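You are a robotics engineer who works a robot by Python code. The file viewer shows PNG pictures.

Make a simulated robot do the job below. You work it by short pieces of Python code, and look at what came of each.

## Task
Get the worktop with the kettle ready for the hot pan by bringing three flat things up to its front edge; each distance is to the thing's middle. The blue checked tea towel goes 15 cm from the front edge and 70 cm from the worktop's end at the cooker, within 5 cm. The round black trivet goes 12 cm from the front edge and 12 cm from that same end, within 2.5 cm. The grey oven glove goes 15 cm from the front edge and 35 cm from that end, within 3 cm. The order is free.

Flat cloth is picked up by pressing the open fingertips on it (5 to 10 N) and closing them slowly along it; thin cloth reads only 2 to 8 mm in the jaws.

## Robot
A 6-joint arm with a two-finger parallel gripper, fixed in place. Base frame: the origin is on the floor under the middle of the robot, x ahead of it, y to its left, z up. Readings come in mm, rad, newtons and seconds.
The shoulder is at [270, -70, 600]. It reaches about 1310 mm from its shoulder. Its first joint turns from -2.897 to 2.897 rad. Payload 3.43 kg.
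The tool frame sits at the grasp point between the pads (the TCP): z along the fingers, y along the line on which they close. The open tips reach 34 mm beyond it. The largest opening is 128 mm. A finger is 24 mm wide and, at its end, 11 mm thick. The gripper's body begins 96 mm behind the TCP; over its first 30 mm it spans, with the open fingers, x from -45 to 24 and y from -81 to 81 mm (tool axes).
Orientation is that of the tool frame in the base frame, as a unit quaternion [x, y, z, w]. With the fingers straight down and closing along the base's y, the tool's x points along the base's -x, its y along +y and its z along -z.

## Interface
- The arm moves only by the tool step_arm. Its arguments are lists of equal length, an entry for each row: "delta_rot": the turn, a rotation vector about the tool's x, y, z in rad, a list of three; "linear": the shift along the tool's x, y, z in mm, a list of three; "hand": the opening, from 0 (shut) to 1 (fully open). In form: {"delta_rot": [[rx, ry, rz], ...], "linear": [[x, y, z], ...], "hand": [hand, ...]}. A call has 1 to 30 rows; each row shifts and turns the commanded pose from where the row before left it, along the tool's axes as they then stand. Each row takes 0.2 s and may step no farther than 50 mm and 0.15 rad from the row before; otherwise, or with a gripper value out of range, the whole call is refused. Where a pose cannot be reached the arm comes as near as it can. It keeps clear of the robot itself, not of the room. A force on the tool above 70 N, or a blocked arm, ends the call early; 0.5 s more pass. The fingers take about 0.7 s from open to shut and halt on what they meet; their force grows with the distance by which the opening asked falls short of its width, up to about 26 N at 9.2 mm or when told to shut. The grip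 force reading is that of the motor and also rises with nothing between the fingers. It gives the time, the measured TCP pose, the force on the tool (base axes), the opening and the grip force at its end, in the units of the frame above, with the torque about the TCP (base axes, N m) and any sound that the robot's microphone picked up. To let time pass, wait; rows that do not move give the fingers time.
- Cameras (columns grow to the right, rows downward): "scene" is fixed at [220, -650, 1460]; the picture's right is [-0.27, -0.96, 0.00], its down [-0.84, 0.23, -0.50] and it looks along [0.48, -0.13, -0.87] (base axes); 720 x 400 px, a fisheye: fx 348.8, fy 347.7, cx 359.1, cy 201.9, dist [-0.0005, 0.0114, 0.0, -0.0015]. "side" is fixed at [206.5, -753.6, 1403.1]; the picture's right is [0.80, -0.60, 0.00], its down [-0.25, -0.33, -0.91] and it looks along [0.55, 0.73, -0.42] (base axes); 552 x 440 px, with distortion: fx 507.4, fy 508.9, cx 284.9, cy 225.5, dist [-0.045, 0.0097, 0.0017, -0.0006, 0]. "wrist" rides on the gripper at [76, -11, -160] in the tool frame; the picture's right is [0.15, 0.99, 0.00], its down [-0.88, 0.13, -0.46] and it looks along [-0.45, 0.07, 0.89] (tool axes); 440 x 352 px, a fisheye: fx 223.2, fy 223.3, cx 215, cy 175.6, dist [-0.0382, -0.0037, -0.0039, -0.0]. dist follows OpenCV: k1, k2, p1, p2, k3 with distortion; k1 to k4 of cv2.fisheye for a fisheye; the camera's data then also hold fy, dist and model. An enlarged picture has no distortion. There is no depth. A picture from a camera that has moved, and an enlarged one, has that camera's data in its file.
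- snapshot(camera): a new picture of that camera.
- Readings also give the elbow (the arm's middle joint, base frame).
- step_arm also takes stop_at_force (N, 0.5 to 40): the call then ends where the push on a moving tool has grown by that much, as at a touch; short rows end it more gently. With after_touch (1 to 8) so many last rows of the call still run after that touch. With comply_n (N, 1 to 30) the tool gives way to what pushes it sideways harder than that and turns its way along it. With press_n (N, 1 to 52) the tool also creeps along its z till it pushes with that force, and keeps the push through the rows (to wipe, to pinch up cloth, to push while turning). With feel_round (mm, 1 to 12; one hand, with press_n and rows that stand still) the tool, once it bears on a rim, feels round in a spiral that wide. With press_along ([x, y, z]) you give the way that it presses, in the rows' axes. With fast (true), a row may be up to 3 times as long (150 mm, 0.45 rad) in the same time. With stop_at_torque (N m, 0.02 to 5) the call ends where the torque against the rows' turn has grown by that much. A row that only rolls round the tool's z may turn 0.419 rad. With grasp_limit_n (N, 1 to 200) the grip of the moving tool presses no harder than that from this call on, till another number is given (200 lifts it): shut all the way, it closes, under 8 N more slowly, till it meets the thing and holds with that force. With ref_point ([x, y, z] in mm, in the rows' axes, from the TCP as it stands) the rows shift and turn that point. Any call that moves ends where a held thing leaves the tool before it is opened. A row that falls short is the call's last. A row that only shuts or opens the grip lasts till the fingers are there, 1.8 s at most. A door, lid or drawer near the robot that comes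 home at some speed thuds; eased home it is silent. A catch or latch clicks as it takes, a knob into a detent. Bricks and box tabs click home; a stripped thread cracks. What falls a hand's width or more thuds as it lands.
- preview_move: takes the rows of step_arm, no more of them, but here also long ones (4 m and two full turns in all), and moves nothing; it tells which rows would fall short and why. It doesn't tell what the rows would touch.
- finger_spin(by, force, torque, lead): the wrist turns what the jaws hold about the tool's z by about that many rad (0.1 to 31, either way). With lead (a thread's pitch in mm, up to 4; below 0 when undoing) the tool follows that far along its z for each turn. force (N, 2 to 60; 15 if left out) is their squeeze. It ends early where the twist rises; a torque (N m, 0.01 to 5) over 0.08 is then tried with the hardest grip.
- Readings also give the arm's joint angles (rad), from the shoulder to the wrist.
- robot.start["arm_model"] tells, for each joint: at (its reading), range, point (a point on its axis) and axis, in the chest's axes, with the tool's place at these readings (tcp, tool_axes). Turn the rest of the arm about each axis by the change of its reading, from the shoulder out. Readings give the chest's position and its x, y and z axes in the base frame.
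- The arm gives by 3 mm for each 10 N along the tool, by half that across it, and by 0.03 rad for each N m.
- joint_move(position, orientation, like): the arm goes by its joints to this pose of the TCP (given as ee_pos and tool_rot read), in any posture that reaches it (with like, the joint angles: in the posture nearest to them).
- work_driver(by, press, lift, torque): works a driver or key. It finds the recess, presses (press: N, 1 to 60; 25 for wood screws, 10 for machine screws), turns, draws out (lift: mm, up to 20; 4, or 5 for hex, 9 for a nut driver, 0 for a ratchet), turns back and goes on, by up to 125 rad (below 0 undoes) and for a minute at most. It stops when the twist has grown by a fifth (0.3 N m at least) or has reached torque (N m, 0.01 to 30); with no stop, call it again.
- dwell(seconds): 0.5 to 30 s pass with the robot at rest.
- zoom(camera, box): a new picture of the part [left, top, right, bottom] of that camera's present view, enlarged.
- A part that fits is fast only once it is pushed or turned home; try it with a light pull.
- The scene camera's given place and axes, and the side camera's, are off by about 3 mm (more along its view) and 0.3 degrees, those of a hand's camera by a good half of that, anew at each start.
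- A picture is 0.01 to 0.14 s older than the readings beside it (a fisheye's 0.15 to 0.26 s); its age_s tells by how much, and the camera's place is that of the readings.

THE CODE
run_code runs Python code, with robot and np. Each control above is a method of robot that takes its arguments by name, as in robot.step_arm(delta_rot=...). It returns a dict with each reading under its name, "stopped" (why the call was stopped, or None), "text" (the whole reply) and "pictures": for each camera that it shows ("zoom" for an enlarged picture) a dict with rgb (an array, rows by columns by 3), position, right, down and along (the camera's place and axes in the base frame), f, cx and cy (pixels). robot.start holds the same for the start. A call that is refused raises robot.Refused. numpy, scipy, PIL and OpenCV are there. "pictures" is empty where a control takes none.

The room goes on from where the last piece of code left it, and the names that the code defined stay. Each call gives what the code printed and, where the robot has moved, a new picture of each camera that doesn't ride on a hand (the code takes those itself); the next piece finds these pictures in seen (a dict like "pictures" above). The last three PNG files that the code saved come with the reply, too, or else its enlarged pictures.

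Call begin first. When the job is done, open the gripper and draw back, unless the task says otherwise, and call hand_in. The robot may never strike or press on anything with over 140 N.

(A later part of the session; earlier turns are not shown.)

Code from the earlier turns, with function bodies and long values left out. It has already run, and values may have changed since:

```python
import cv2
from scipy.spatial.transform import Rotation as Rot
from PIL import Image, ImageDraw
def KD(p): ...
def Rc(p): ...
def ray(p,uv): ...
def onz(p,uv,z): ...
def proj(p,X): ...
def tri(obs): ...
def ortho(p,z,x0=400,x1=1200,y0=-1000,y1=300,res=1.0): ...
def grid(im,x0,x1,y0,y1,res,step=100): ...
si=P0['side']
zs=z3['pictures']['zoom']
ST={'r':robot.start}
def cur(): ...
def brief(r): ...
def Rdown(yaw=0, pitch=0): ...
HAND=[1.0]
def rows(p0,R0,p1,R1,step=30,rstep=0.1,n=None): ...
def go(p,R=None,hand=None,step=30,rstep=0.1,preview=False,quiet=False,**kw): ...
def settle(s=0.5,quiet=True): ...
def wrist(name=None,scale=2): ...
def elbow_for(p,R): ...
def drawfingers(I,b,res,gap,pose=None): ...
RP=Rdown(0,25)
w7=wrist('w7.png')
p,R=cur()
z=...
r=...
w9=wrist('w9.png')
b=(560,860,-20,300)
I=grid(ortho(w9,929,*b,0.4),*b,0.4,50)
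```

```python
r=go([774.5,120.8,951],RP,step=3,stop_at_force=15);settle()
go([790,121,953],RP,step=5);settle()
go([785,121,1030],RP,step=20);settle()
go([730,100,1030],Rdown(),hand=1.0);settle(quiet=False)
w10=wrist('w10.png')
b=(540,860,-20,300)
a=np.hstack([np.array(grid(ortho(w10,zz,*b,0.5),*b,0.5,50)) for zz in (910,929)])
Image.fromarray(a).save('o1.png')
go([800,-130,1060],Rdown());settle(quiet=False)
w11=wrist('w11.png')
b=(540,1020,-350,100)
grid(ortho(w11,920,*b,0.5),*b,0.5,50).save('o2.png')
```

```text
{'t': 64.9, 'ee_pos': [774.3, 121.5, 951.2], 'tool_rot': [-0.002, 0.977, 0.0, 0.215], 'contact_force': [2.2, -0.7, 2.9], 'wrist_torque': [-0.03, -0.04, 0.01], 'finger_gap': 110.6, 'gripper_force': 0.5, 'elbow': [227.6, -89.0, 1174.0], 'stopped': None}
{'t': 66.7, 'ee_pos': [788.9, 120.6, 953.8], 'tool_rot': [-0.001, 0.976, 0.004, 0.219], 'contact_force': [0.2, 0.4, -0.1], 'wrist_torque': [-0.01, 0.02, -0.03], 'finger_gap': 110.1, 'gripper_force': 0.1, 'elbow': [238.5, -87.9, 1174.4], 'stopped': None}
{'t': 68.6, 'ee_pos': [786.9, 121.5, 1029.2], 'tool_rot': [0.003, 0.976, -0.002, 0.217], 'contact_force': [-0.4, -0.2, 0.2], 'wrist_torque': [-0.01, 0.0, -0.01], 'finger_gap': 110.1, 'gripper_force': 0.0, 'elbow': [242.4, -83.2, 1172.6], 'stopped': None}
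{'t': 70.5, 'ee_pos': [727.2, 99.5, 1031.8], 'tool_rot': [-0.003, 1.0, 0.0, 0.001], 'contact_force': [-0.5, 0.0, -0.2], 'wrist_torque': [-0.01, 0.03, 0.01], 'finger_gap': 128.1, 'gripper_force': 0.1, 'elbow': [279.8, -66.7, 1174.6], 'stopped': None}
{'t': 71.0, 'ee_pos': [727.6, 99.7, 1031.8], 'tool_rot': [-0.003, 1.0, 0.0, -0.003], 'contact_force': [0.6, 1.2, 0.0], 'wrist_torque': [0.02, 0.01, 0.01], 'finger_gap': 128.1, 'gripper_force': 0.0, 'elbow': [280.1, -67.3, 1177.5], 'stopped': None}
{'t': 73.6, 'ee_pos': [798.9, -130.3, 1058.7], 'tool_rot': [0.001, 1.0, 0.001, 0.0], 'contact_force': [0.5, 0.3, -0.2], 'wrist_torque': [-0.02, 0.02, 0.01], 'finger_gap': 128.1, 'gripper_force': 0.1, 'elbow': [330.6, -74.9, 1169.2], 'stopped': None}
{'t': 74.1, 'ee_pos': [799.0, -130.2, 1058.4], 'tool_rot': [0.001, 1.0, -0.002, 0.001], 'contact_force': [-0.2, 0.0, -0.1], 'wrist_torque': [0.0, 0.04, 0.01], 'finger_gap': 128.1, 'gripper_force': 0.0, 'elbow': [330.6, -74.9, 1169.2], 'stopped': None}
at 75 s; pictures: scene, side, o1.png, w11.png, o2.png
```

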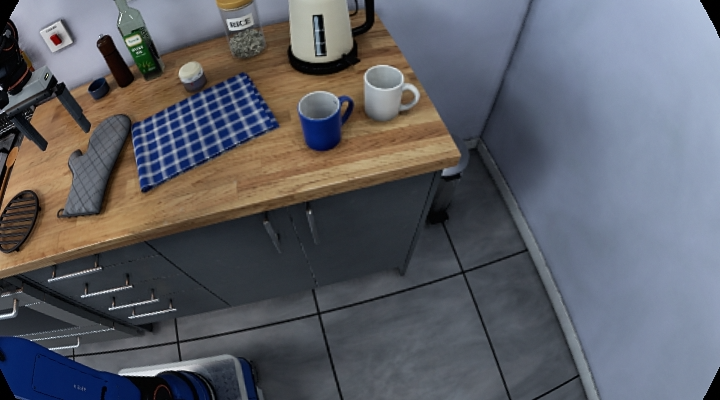

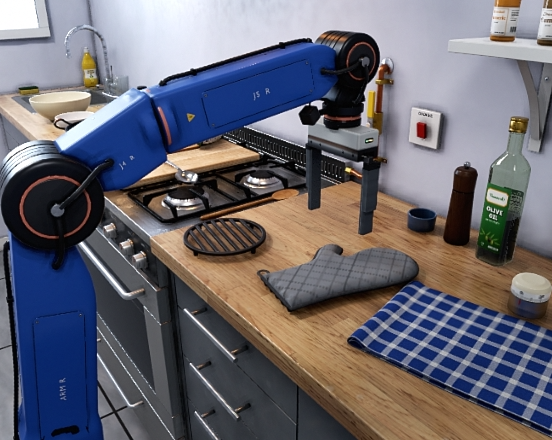

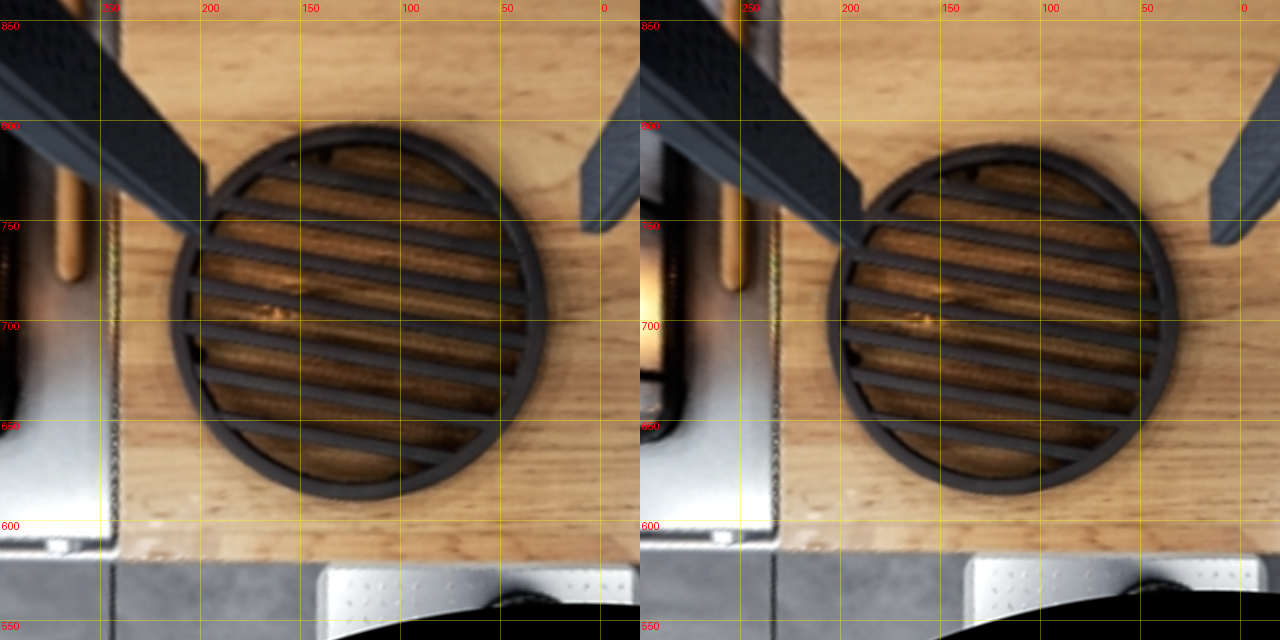

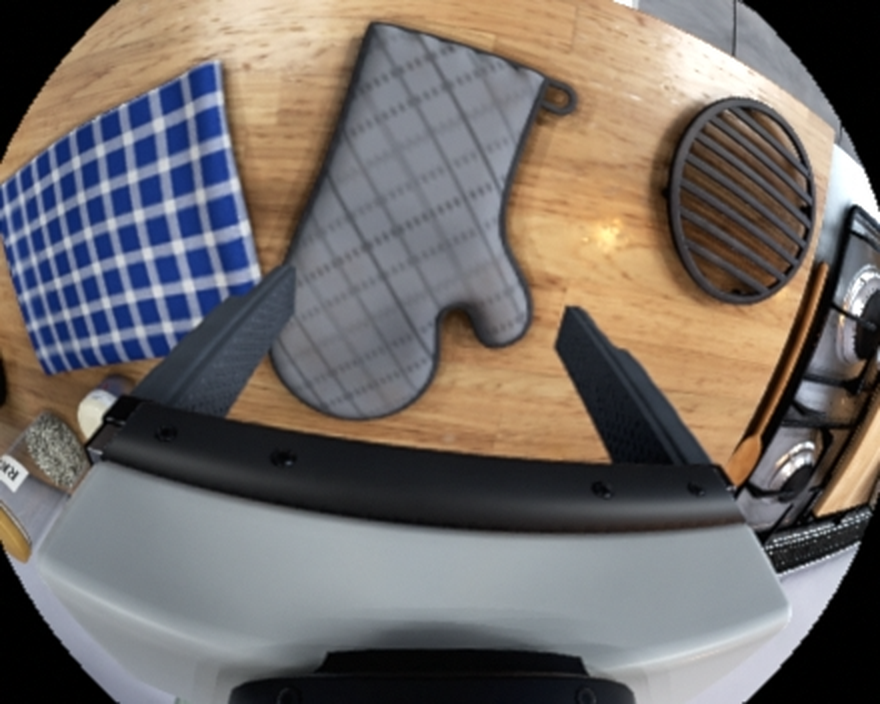

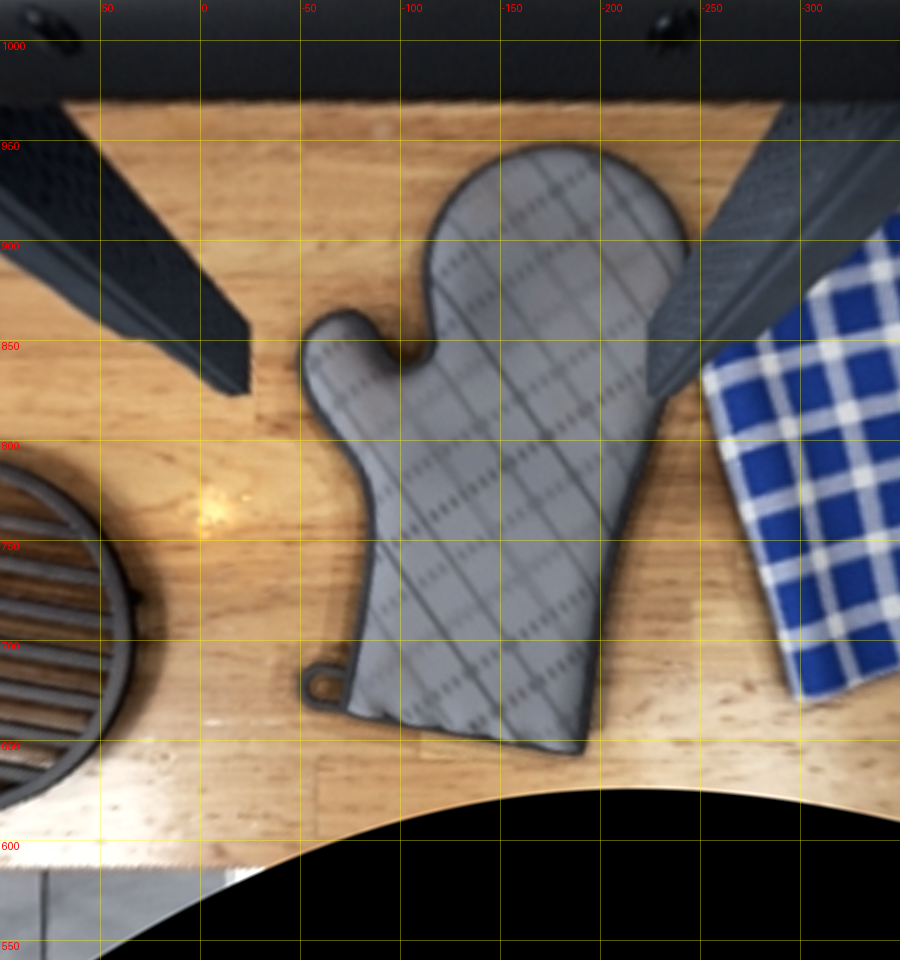

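```python
def glove_measure(p,z,b,seed,name=None,res=0.5):
    im=ortho(p,z,*b,res);hsv=cv2.cvtColor(cv2.GaussianBlur(im,(5,5),0),cv2.COLOR_RGB2HSV)
    f=im.astype(int)
    m=((hsv[...,1]<70)&(hsv[...,2]>25)&(f[...,0]-f[...,2]<14)).astype(np.uint8)
    m=cv2.morphologyEx(m,cv2.MORPH_CLOSE,np.ones((5,5),np.uint8))
    m=cv2.morphologyEx(m,cv2.MORPH_OPEN,cv2.getStructuringElement(cv2.MORPH_ELLIPSE,(41,41)))
    n,lab=cv2.connectedComponents(m);l=lab[int((b[1]-seed[0])/res),int((b[3]-seed[1])/res)]
    v,u=np.nonzero(lab==l);x=b[1]-v*res;y=b[3]-u*res
    print('centroid',x.mean().round(1),y.mean().round(1),'bbox',x.min(),x.max(),y.min(),y.max(),'bbox mid',(x.min()+x.max())/2,(y.min()+y.max())/2)
    cs,_=cv2.findContours((lab==l).astype(np.uint8),cv2.RETR_EXTERNAL,cv2.CHAIN_APPROX_NONE)
    im=im.copy();cv2.drawContours(im,cs,-1,(0,255,0),1)
    if name: grid(im,*b,res,50).save(name)
b=(540,1020,-350,100)
glove_measure(zs,922,b,(800,-150),'o1.png')
RG=Rdown(80.7)
go([795,-152,1020],RG);settle()
go([795,-152,990],RG);settle(quiet=False)
r=go([795,-152,945],RG,step=2,stop_at_force=4);settle(quiet=False)
z=robot.zoom(camera='side',box=[245,190,435,342])['pictures']['zoom'];Image.fromarray(z['rgb']).save('z.png')
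wrist('w.png');
```

```text
centroid 796.3 -148.7 bbox 641.0 947.5 -240.5 -45.0 bbox mid 794.25 -142.75
{'t': 78.2, 'ee_pos': [796.7, -151.3, 1020.7], 'tool_rot': [-0.649, 0.761, 0.002, 0.001], 'contact_force': [-0.9, 0.5, 0.0], 'wrist_torque': [0.01, 0.01, 0.02], 'finger_gap': 128.1, 'gripper_force': 0.1, 'elbow': [324.9, -78.1, 1169.9], 'stopped': None}
{'t': 79.7, 'ee_pos': [794.0, -153.4, 989.6], 'tool_rot': [-0.648, 0.762, -0.003, 0.0], 'contact_force': [-0.6, -0.3, 0.3], 'wrist_torque': [-0.03, -0.02, 0.01], 'finger_gap': 128.1, 'gripper_force': 0.0, 'elbow': [311.6, -80.6, 1171.3], 'stopped': None}
{'t': 80.2, 'ee_pos': [794.1, -153.1, 989.4], 'tool_rot': [-0.648, 0.762, -0.003, 0.0], 'contact_force': [-0.5, -0.2, -0.5], 'wrist_torque': [0.01, -0.03, -0.01], 'finger_gap': 128.1, 'gripper_force': 0.2, 'elbow': [311.6, -80.6, 1171.3], 'stopped': None}
{'t': 83.4, 'ee_pos': [794.9, -153.2, 970.4], 'tool_rot': [-0.647, 0.762, -0.003, 0.001], 'contact_force': [0.0, -0.5, 0.6], 'wrist_torque': [-0.03, -0.01, -0.05], 'finger_gap': 128.1, 'gripper_force': 0.1, 'elbow': [310.5, -76.2, 1170.7], 'stopped': "stopped in row 13: the force on the tool changed by as much as was asked; the commanded pose now lies on the row's line, as far along as the tool got"}
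{'t': 83.9, 'ee_pos': [795.2, -152.9, 970.5], 'tool_rot': [-0.647, 0.762, -0.003, 0.001], 'contact_force': [0.0, 0.0, -0.2], 'wrist_torque': [-0.03, -0.07, -0.04], 'finger_gap': 128.1, 'gripper_force': 0.0, 'elbow': [310.5, -76.2, 1170.7], 'stopped': None}
at 84 s; pictures: scene, side, o1.png, z.png, w.png
```

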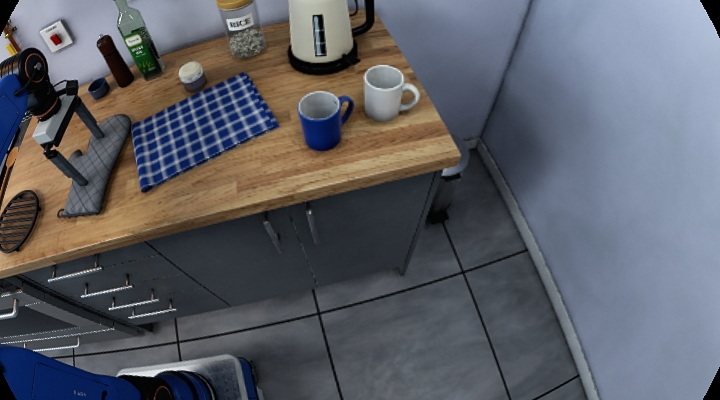

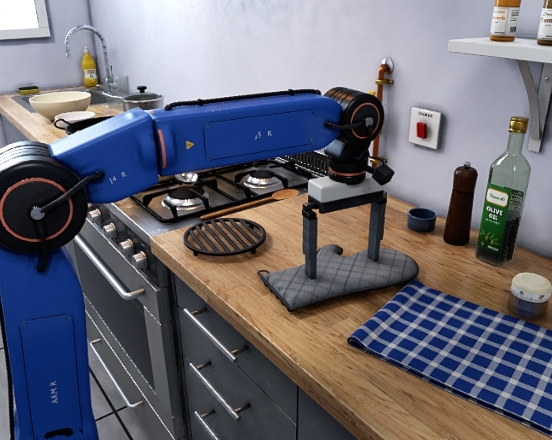

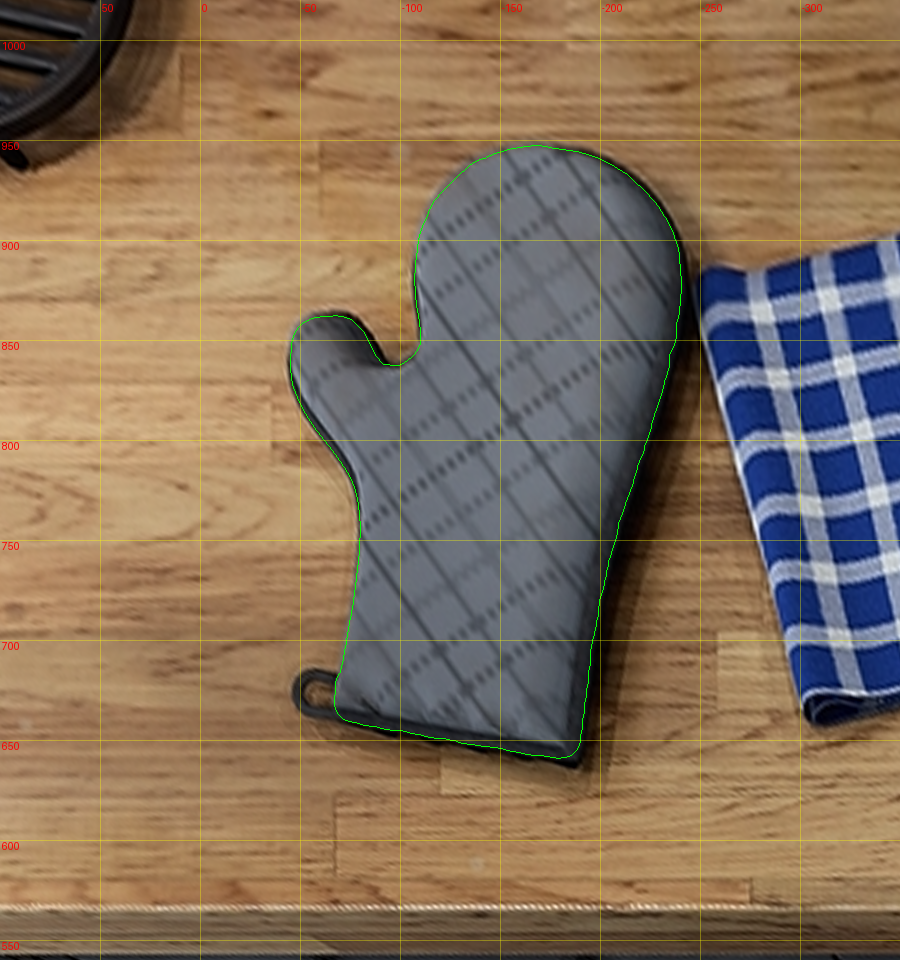

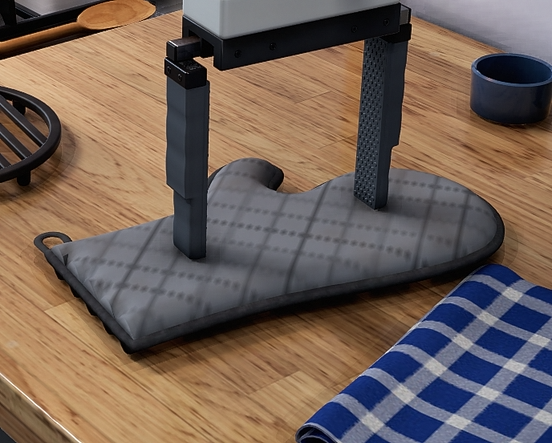

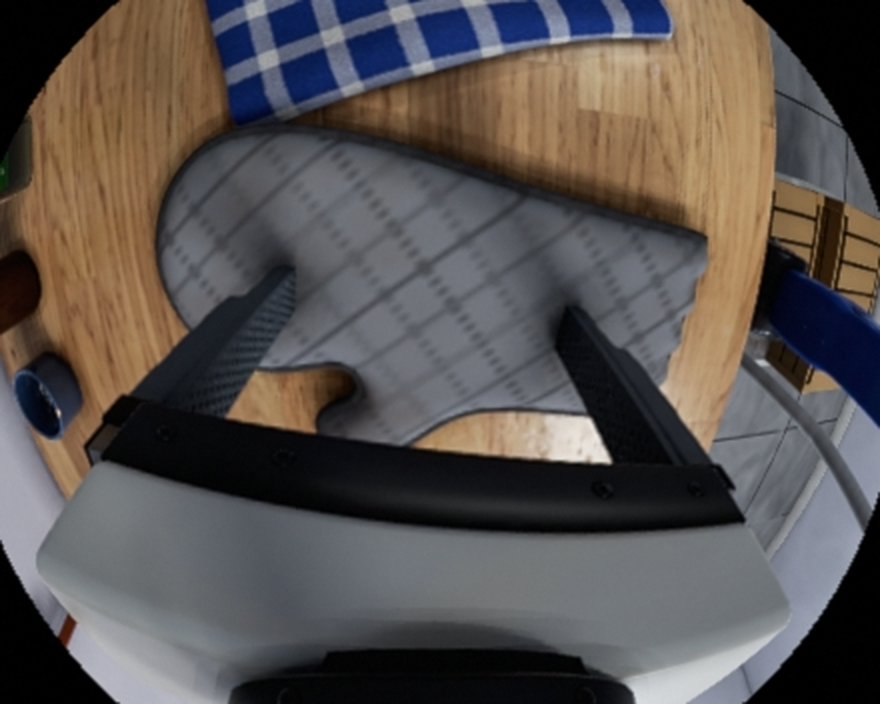

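```python
def press(n,k=5):
    r=robot.step_arm(delta_rot=[[0,0,0]]*k,linear=[[0,0,0]]*k,hand=[HAND[0]]*k,press_n=n);ST['r']=r;brief(r);return r
def slide(xy,yaw_deg,n,step=3):
    p0,R0=cur();d=np.array([xy[0]-p0[0],xy[1]-p0[1],0.]);k=int(min(30,max(3,np.ceil(np.linalg.norm(d)/step))))
    L=[];D=[];R=R0
    for i in range(k):
        l=R.inv().apply(d/k);l[2]=0;L.append(l.tolist());rv=[0,0,-np.radians(yaw_deg)/k];D.append(rv);R=R*Rot.from_rotvec(rv)
    r=robot.step_arm(delta_rot=D,linear=L,hand=[HAND[0]]*k,press_n=n);ST['r']=r;brief(r);return r
press(6)
slide([768,-130],4.5,6)
z=robot.zoom(camera='side',box=[215,190,435,366])['pictures']['zoom'];Image.fromarray(z['rgb']).save('z.png')
wrist('w.png');brief(ST['r'])
```

```text
{'t': 85.6, 'ee_pos': [795.1, -151.5, 968.1], 'tool_rot': [-0.648, 0.762, -0.004, 0.001], 'contact_force': [-1.5, -0.9, 4.2], 'wrist_torque': [-0.03, -0.22, -0.08], 'finger_gap': 128.0, 'gripper_force': 0.1, 'elbow': [308.0, -76.0, 1172.2], 'stopped': None}
{'t': 88.4, 'ee_pos': [768.0, -131.3, 965.2], 'tool_rot': [-0.676, 0.737, -0.004, 0.002], 'contact_force': [0.7, -1.5, 5.1], 'wrist_torque': [-0.03, -0.37, -0.11], 'finger_gap': 128.1, 'gripper_force': 0.0, 'elbow': [279.5, -71.7, 1173.6], 'stopped': None}
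{'t': 88.9, 'ee_pos': [768.0, -131.3, 965.2], 'tool_rot': [-0.676, 0.737, -0.003, 0.002], 'contact_force': [1.5, -0.4, 3.7], 'wrist_torque': [-0.01, -0.33, -0.08], 'finger_gap': 128.1, 'gripper_force': 0.2, 'elbow': [279.5, -71.7, 1173.6], 'stopped': None}
at 89 s; pictures: scene, side, z.png, w.png
```

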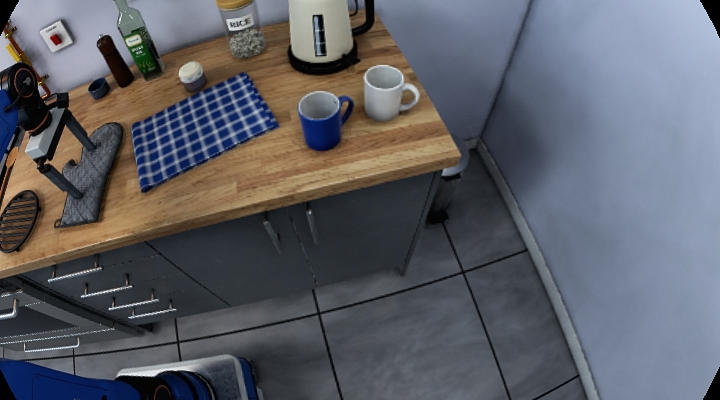

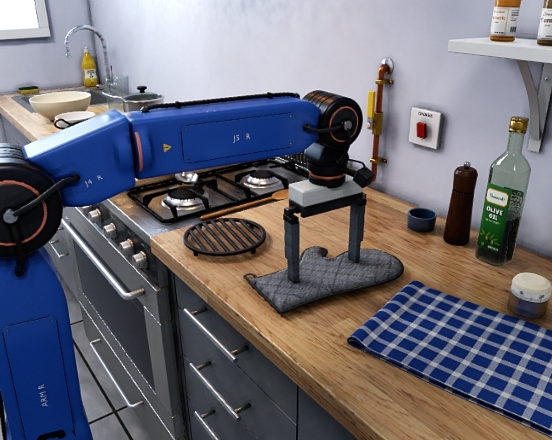

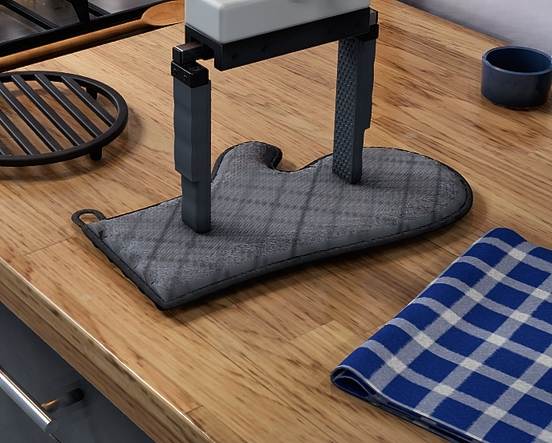

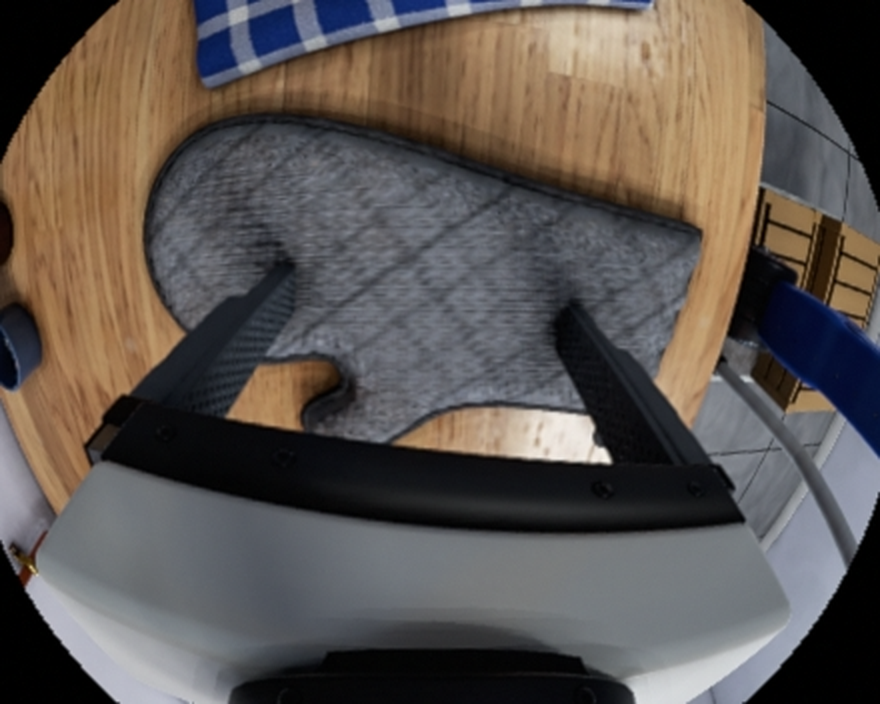

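```python
slide([731,-108],4.8,6)
p,R=cur()
go([p[0],p[1],1000],R,step=8);settle()
go([745,-110,1070],Rdown());settle(quiet=False)
w12=wrist('w.png')
b=(540,960,-330,100)
glove_measure(w12,922,b,(740,-110),'o1.png')
zz=robot.zoom(camera='scene',box=[0,100,200,280])['pictures']['zoom']
glove_measure(zz,922,b,(740,-110),'o2.png')
```

```text
{'t': 92.5, 'ee_pos': [730.2, -107.3, 964.5], 'tool_rot': [-0.706, 0.708, -0.003, 0.004], 'contact_force': [2.3, 1.0, 5.0], 'wrist_torque': [0.04, 0.08, -0.12], 'finger_gap': 128.1, 'gripper_force': 0.0, 'elbow': [239.8, -68.4, 1172.2], 'stopped': None}
{'t': 93.9, 'ee_pos': [731.7, -107.3, 999.8], 'tool_rot': [0.708, -0.706, -0.001, -0.002], 'contact_force': [-1.1, 0.6, 0.1], 'wrist_torque': [-0.01, 0.0, -0.02], 'finger_gap': 128.1, 'gripper_force': 0.0, 'elbow': [248.7, -67.0, 1172.8], 'stopped': None}
{'t': 98.1, 'ee_pos': [746.2, -110.5, 1069.6], 'tool_rot': [0.003, 1.0, -0.001, -0.002], 'contact_force': [0.3, 0.2, -0.3], 'wrist_torque': [0.0, 0.04, -0.03], 'finger_gap': 128.1, 'gripper_force': 0.1, 'elbow': [280.8, -71.8, 1176.7], 'stopped': None}
{'t': 98.6, 'ee_pos': [746.2, -110.5, 1069.5], 'tool_rot': [0.003, 1.0, -0.001, -0.002], 'contact_force': [-0.7, -0.2, -0.6], 'wrist_torque': [-0.02, -0.02, 0.0], 'finger_gap': 128.1, 'gripper_force': 0.1, 'elbow': [280.8, -71.8, 1176.7], 'stopped': None}
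centroid 743.1 -113.2 bbox 596.5 893.5 -191.5 -4.0 bbox mid 745.0 -97.75
centroid 742.4 -108.9 bbox 592.5 895.5 -189.0 0.5 bbox mid 744.0 -94.25
at 99 s; pictures: scene, side, w.png, o1.png, o2.png
```

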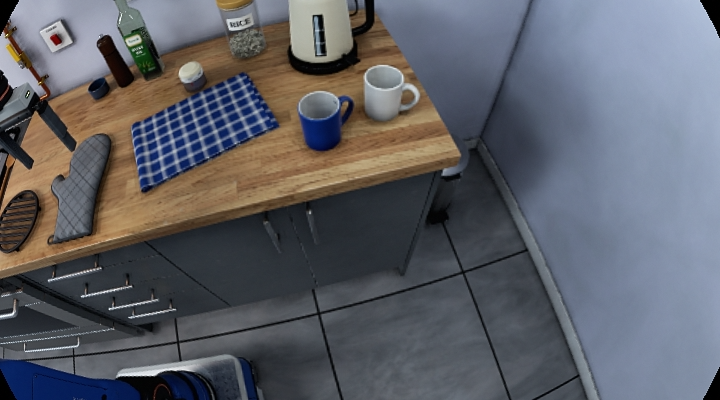

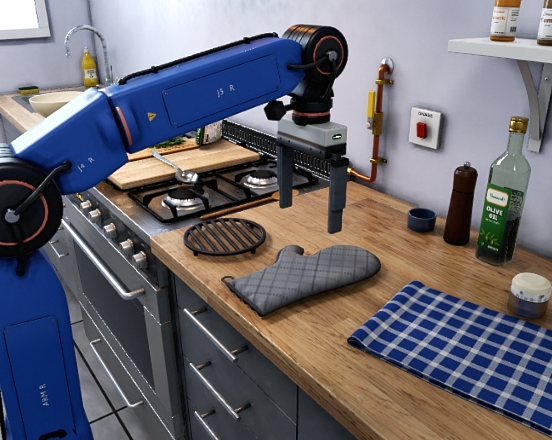

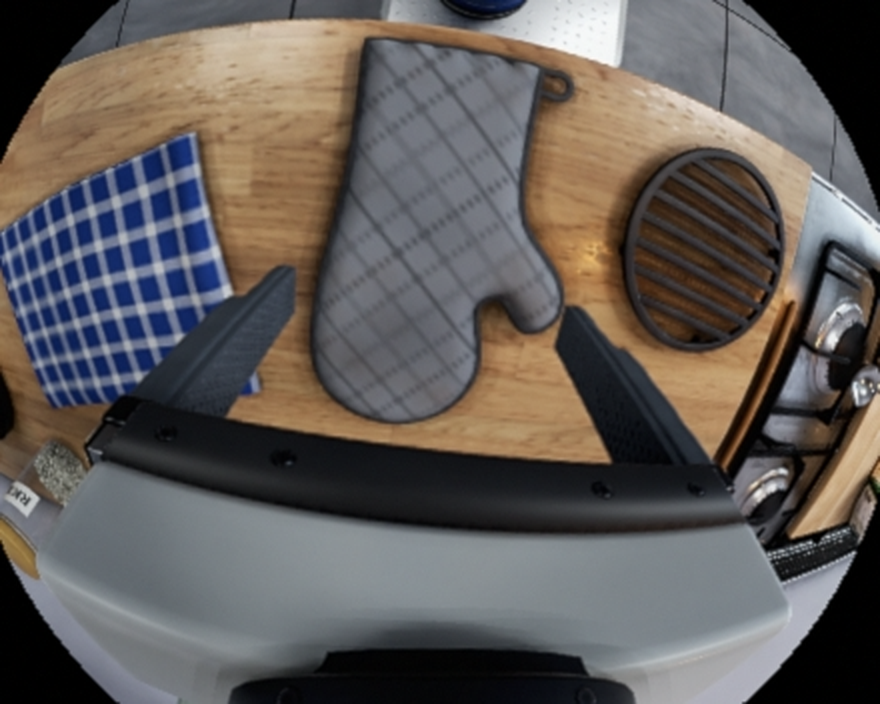

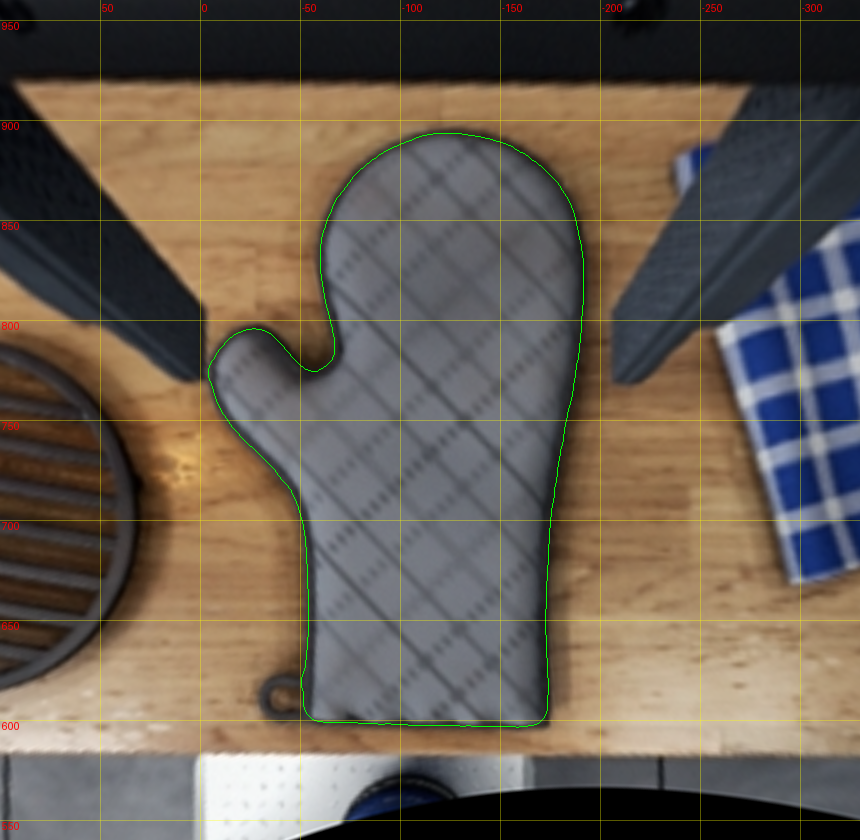

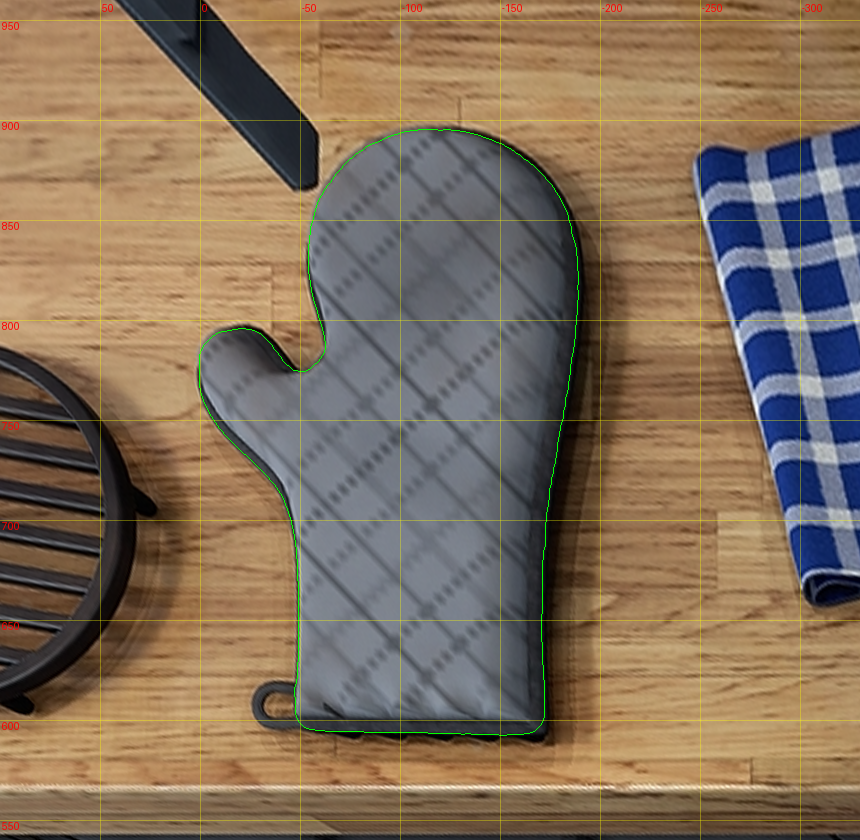

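```python
RG=Rdown(90)
go([743,-117,1000],RG);settle()
r=go([743,-117,950],RG,step=2,stop_at_force=3);settle(quiet=False)
press(6)
p,R=cur()
slide([p[0]-14,p[1]-4],0,6,step=2)
p,R=cur()
go([p[0],p[1],1000],R,step=8);settle()
go([740,-110,1070],Rdown());settle()
w12=wrist()
glove_measure(w12,922,b,(740,-110),'o1.png')
go([800,-420,1080],Rdown());settle(quiet=False)
w13=wrist('w.png')
bt=(540,1040,-800,-150)
grid(ortho(w13,915,*bt,0.6),*bt,0.6,50).save('o2.png')
```

```text
{'t': 102.6, 'ee_pos': [742.0, -116.1, 1001.1], 'tool_rot': [0.707, -0.707, 0.003, 0.0], 'contact_force': [0.4, -0.3, 0.0], 'wrist_torque': [-0.01, 0.0, 0.0], 'finger_gap': 128.1, 'gripper_force': 0.1, 'elbow': [258.1, -69.1, 1171.1], 'stopped': None}
{'t': 107.1, 'ee_pos': [743.1, -116.5, 970.4], 'tool_rot': [0.708, -0.706, 0.002, 0.0], 'contact_force': [0.3, -0.9, 0.1], 'wrist_torque': [0.05, 0.03, -0.01], 'finger_gap': 128.1, 'gripper_force': 0.1, 'elbow': [258.0, -69.1, 1171.5], 'stopped': "stopped in row 17: the force on the tool changed by as much as was asked; the commanded pose now lies on the row's line, as far along as the tool got"}
{'t': 107.6, 'ee_pos': [743.1, -116.5, 970.5], 'tool_rot': [0.708, -0.706, 0.002, 0.0], 'contact_force': [0.0, 0.0, 0.6], 'wrist_torque': [-0.01, -0.01, -0.01], 'finger_gap': 128.1, 'gripper_force': 0.0, 'elbow': [258.0, -69.1, 1171.5], 'stopped': None}
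{'t': 108.8, 'ee_pos': [743.3, -116.5, 968.3], 'tool_rot': [0.708, -0.706, 0.001, 0.0], 'contact_force': [-1.7, 1.4, 4.7], 'wrist_torque': [0.1, -0.11, 0.07], 'finger_gap': 127.8, 'gripper_force': 0.0, 'elbow': [254.2, -71.4, 1171.1], 'stopped': None}
{'t': 110.7, 'ee_pos': [728.8, -119.5, 966.5], 'tool_rot': [0.708, -0.706, 0.001, -0.001], 'contact_force': [2.0, 2.2, 4.7], 'wrist_torque': [0.06, -0.09, 0.02], 'finger_gap': 127.8, 'gripper_force': 0.0, 'elbow': [243.2, -67.9, 1169.9], 'stopped': None}
{'t': 112.1, 'ee_pos': [727.3, -120.8, 998.6], 'tool_rot': [0.708, -0.706, 0.001, 0.0], 'contact_force': [1.3, -0.1, -0.1], 'wrist_torque': [0.0, 0.0, 0.03], 'finger_gap': 127.9, 'gripper_force': 0.0, 'elbow': [245.1, -65.7, 1176.2], 'stopped': None}
{'t': 116.2, 'ee_pos': [740.2, -109.7, 1069.4], 'tool_rot': [0.003, 1.0, 0.002, -0.002], 'contact_force': [0.2, 0.3, 0.5], 'wrist_torque': [0.02, -0.01, 0.0], 'finger_gap': 127.9, 'gripper_force': 0.0, 'elbow': [275.1, -69.1, 1175.1], 'stopped': None}
centroid 736.5 -115.7 bbox 590.5 887.0 -194.0 -8.0 bbox mid 738.75 -101.0
{'t': 119.8, 'ee_pos': [801.2, -419.2, 1080.5], 'tool_rot': [0.0, 1.0, 0.0, 0.0], 'contact_force': [-1.1, -0.1, -0.3], 'wrist_torque': [-0.01, -0.03, -0.01], 'finger_gap': 127.9, 'gripper_force': 0.1, 'elbow': [423.8, -169.4, 1145.6], 'stopped': None}
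{'t': 120.3, 'ee_pos': [800.9, -419.2, 1080.5], 'tool_rot': [0.001, 1.0, -0.001, 0.0], 'contact_force': [-0.4, 0.4, 0.1], 'wrist_torque': [-0.01, -0.01, 0.0], 'finger_gap': 127.9, 'gripper_force': 0.0, 'elbow': [422.0, -166.9, 1145.3], 'stopped': None}
at 121 s; pictures: scene, side, o1.png, w.png, o2.png
```

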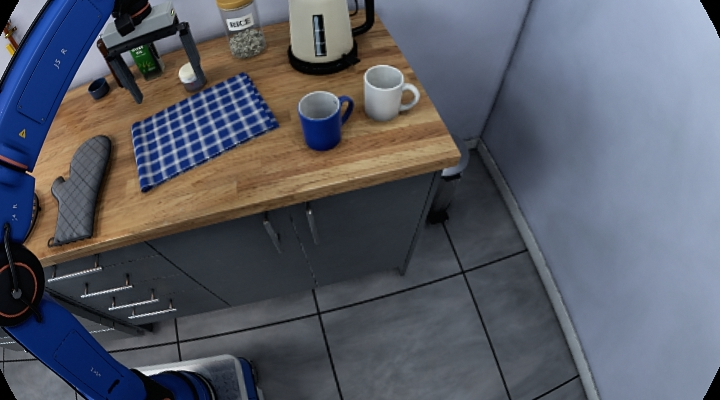

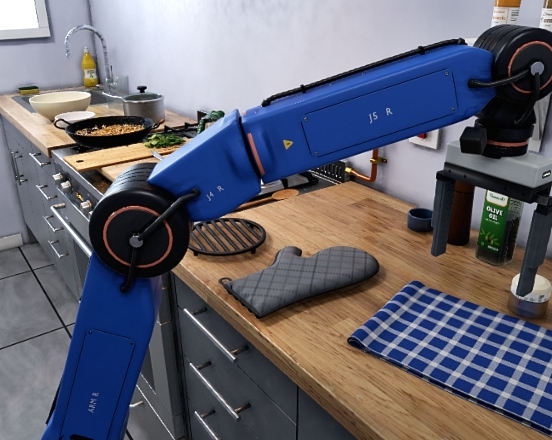

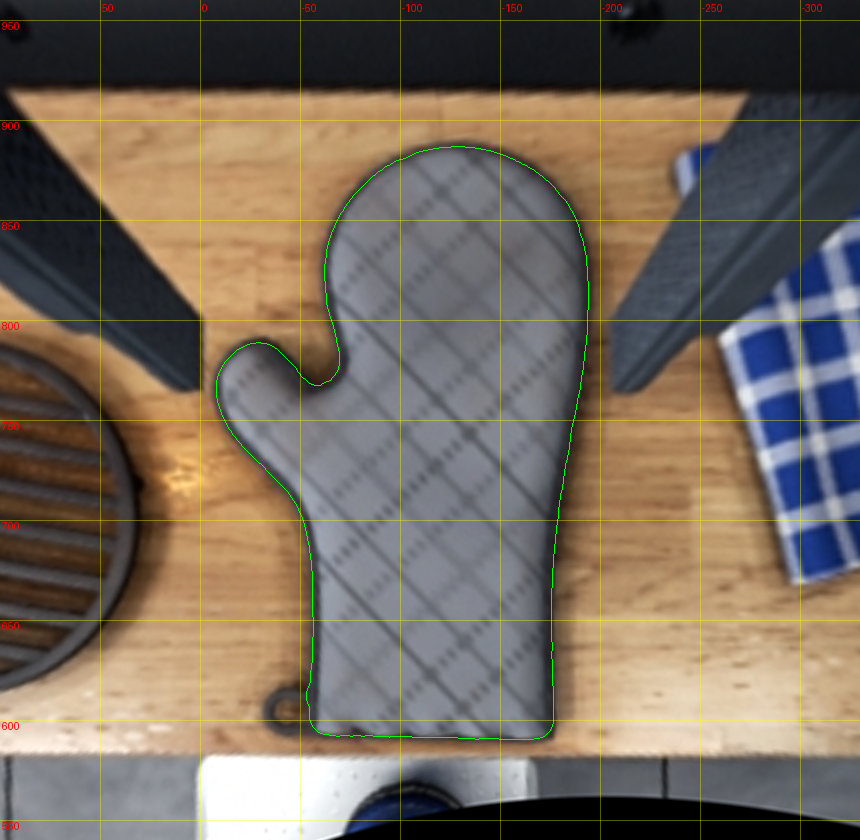

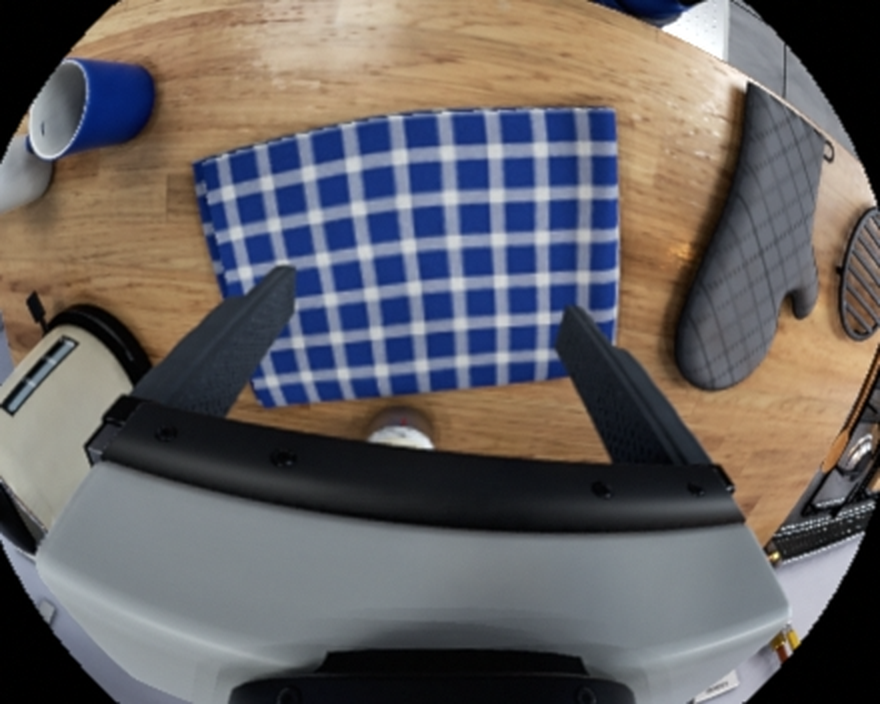

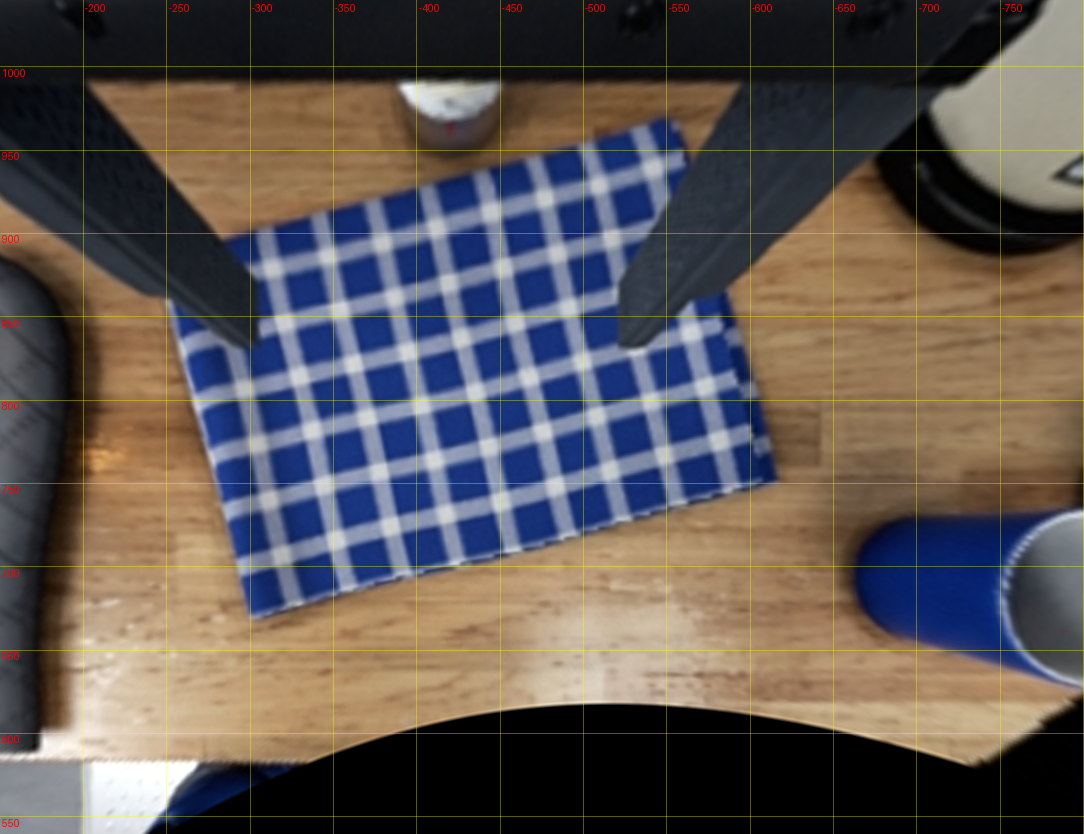

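```python
RW=Rdown(14.8)
go([752,-446,985],RW);settle()
r=go([752,-446,938],RW,step=2,stop_at_force=3);settle(quiet=False)
press(7)
slide([722,-450],-4,7,step=2)
z=robot.zoom(camera='scene',box=[100,50,320,230])['pictures']['zoom'];Image.fromarray(z['rgb']).save('z.png')
z=robot.zoom(camera='side',box=[310,250,552,440])['pictures']['zoom'];Image.fromarray(z['rgb']).save('z2.png')
wrist('w.png');brief(ST['r'])
```

```text
{'t': 122.0, 'ee_pos': [752.7, -447.1, 986.5], 'tool_rot': [-0.13, 0.991, 0.001, 0.001], 'contact_force': [0.0, 0.5, -0.4], 'wrist_torque': [0.04, -0.04, 0.01], 'finger_gap': 127.9, 'gripper_force': 0.0, 'elbow': [368.2, -149.6, 1161.1], 'stopped': None}
{'t': 127.3, 'ee_pos': [753.1, -448.4, 949.4], 'tool_rot': [-0.13, 0.992, 0.0, 0.0], 'contact_force': [-0.2, 0.4, 1.2], 'wrist_torque': [-0.04, 0.03, -0.01], 'finger_gap': 127.9, 'gripper_force': 0.1, 'elbow': [368.4, -147.6, 1160.5], 'stopped': "stopped in row 22: the force on the tool changed by as much as was asked; the commanded pose now lies on the row's line, as far along as the tool got"}
{'t': 127.8, 'ee_pos': [753.1, -448.4, 949.5], 'tool_rot': [-0.13, 0.992, 0.0, 0.0], 'contact_force': [-0.6, -1.0, 0.6], 'wrist_torque': [-0.01, 0.01, 0.03], 'finger_gap': 127.9, 'gripper_force': 0.1, 'elbow': [368.4, -147.6, 1160.5], 'stopped': None}
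{'t': 129.2, 'ee_pos': [753.2, -447.3, 947.3], 'tool_rot': [-0.13, 0.992, 0.0, -0.001], 'contact_force': [-0.6, -1.3, 5.0], 'wrist_torque': [-0.07, 0.08, -0.01], 'finger_gap': 127.8, 'gripper_force': 0.0, 'elbow': [367.5, -147.2, 1162.1], 'stopped': None}
{'t': 132.8, 'ee_pos': [724.1, -449.6, 947.9], 'tool_rot': [-0.096, 0.995, 0.0, -0.001], 'contact_force': [1.5, 1.0, 6.4], 'wrist_torque': [-0.03, -0.03, 0.04], 'finger_gap': 127.8, 'gripper_force': 0.0, 'elbow': [347.4, -135.5, 1162.8], 'stopped': None}
{'t': 133.3, 'ee_pos': [724.1, -449.6, 947.9], 'tool_rot': [-0.096, 0.995, 0.0, -0.001], 'contact_force': [2.1, -0.8, 7.0], 'wrist_torque': [-0.04, 0.0, 0.02], 'finger_gap': 127.8, 'gripper_force': 0.1, 'elbow': [347.4, -135.5, 1162.8], 'stopped': None}
at 133 s; pictures: scene, side, z.png, z2.png, w.png
```

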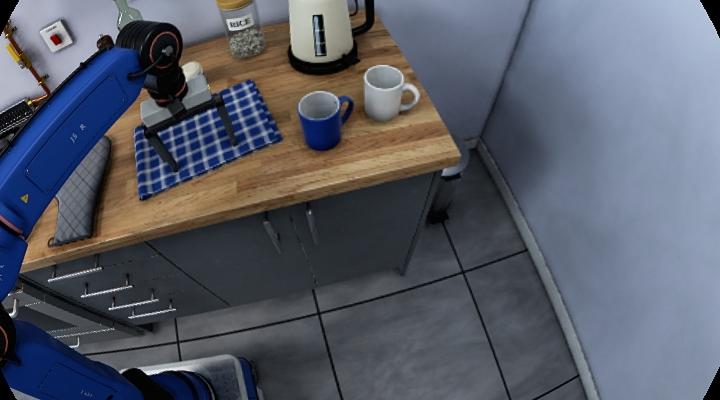

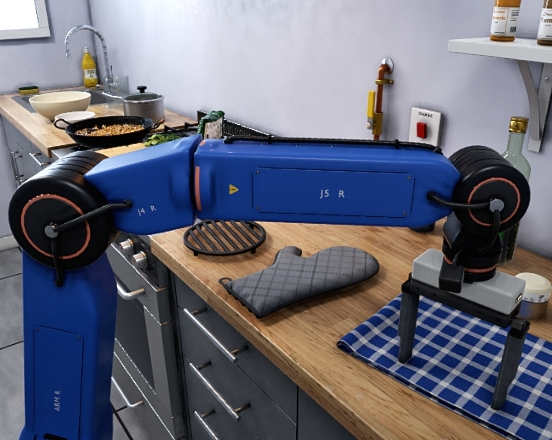

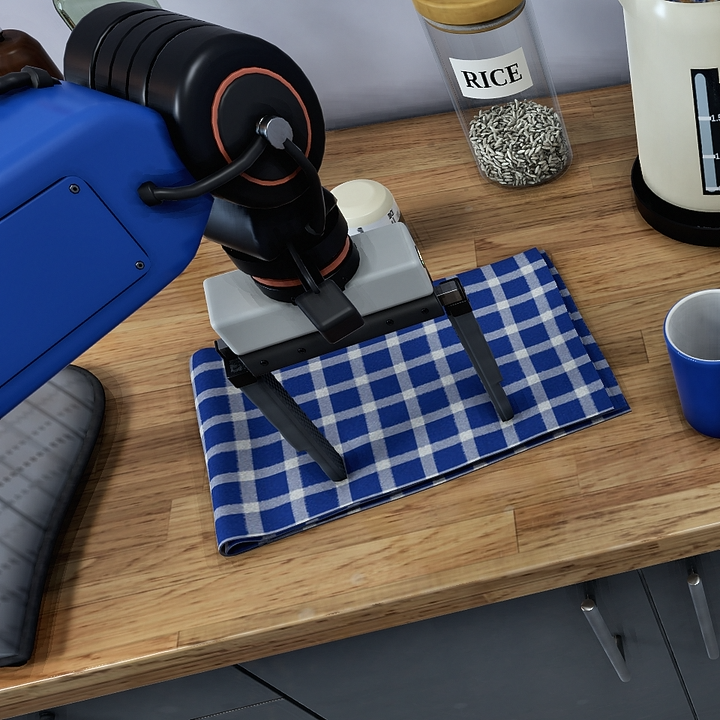

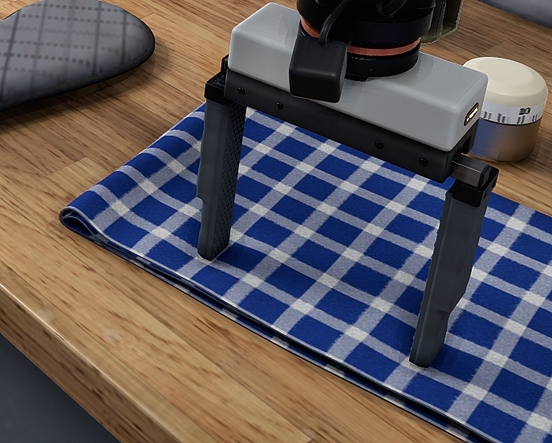

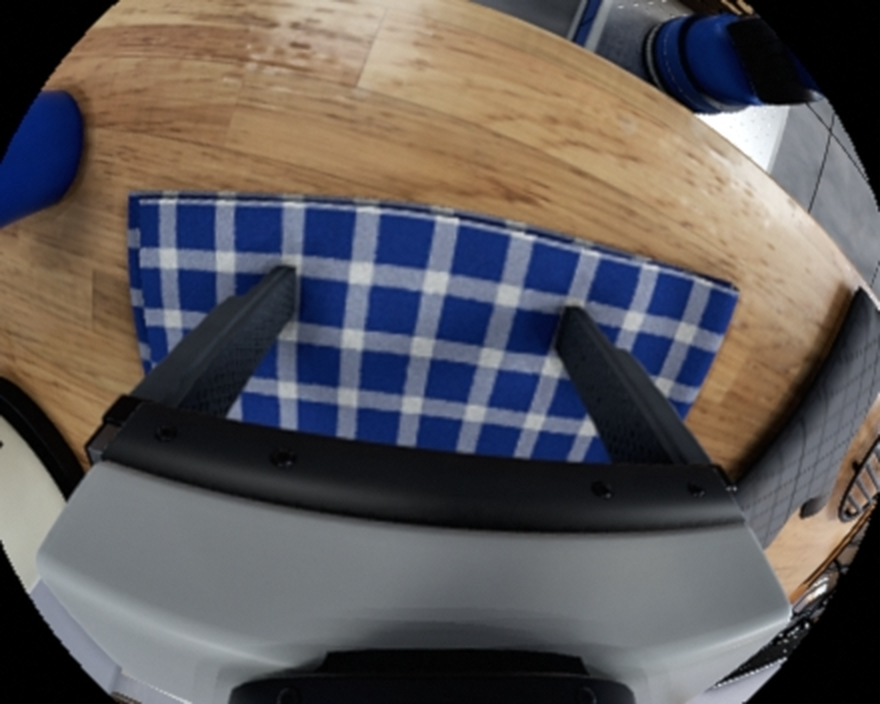

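```python
slide([690,-455],-5.5,7,step=2)
slide([658,-460],-5.3,7,step=2)
p,R=cur()
go([p[0],p[1],985],R,step=6);settle()
go([735,-450,1085],Rdown());settle(quiet=False)
w14=wrist('w.png')
bt=(540,960,-800,-150)
grid(ortho(w14,914,*bt,0.6),*bt,0.6,50).save('o2.png')
```

```text
{'t': 137.3, 'ee_pos': [687.7, -455.7, 947.3], 'tool_rot': [-0.047, 0.999, -0.001, 0.002], 'contact_force': [1.6, 1.2, 6.3], 'wrist_torque': [-0.03, -0.02, 0.05], 'finger_gap': 127.8, 'gripper_force': 0.1, 'elbow': [326.9, -126.4, 1167.6], 'stopped': None}
{'t': 140.9, 'ee_pos': [659.2, -459.3, 948.3], 'tool_rot': [0.0, 1.0, 0.0, 0.002], 'contact_force': [1.3, -0.3, 5.2], 'wrist_torque': [-0.04, -0.04, 0.02], 'finger_gap': 127.8, 'gripper_force': 0.1, 'elbow': [310.8, -112.4, 1168.8], 'stopped': None}
{'t': 142.7, 'ee_pos': [659.0, -459.8, 982.1], 'tool_rot': [0.0, 1.0, 0.001, 0.0], 'contact_force': [-0.2, 0.2, -0.2], 'wrist_torque': [0.01, 0.02, 0.0], 'finger_gap': 127.9, 'gripper_force': 0.1, 'elbow': [314.2, -112.9, 1169.7], 'stopped': None}
{'t': 144.7, 'ee_pos': [733.7, -451.5, 1085.3], 'tool_rot': [0.0, 1.0, 0.0, -0.001], 'contact_force': [0.4, -0.7, -0.1], 'wrist_torque': [0.0, 0.03, 0.02], 'finger_gap': 127.9, 'gripper_force': 0.0, 'elbow': [380.7, -157.5, 1156.6], 'stopped': None}
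{'t': 145.2, 'ee_pos': [733.0, -449.6, 1082.9], 'tool_rot': [0.0, 1.0, 0.0, -0.001], 'contact_force': [0.3, -0.2, 0.3], 'wrist_torque': [0.01, -0.04, 0.01], 'finger_gap': 127.9, 'gripper_force': 0.1, 'elbow': [380.7, -157.5, 1156.6], 'stopped': None}
at 146 s; pictures: scene, side, w.png, o2.png
```

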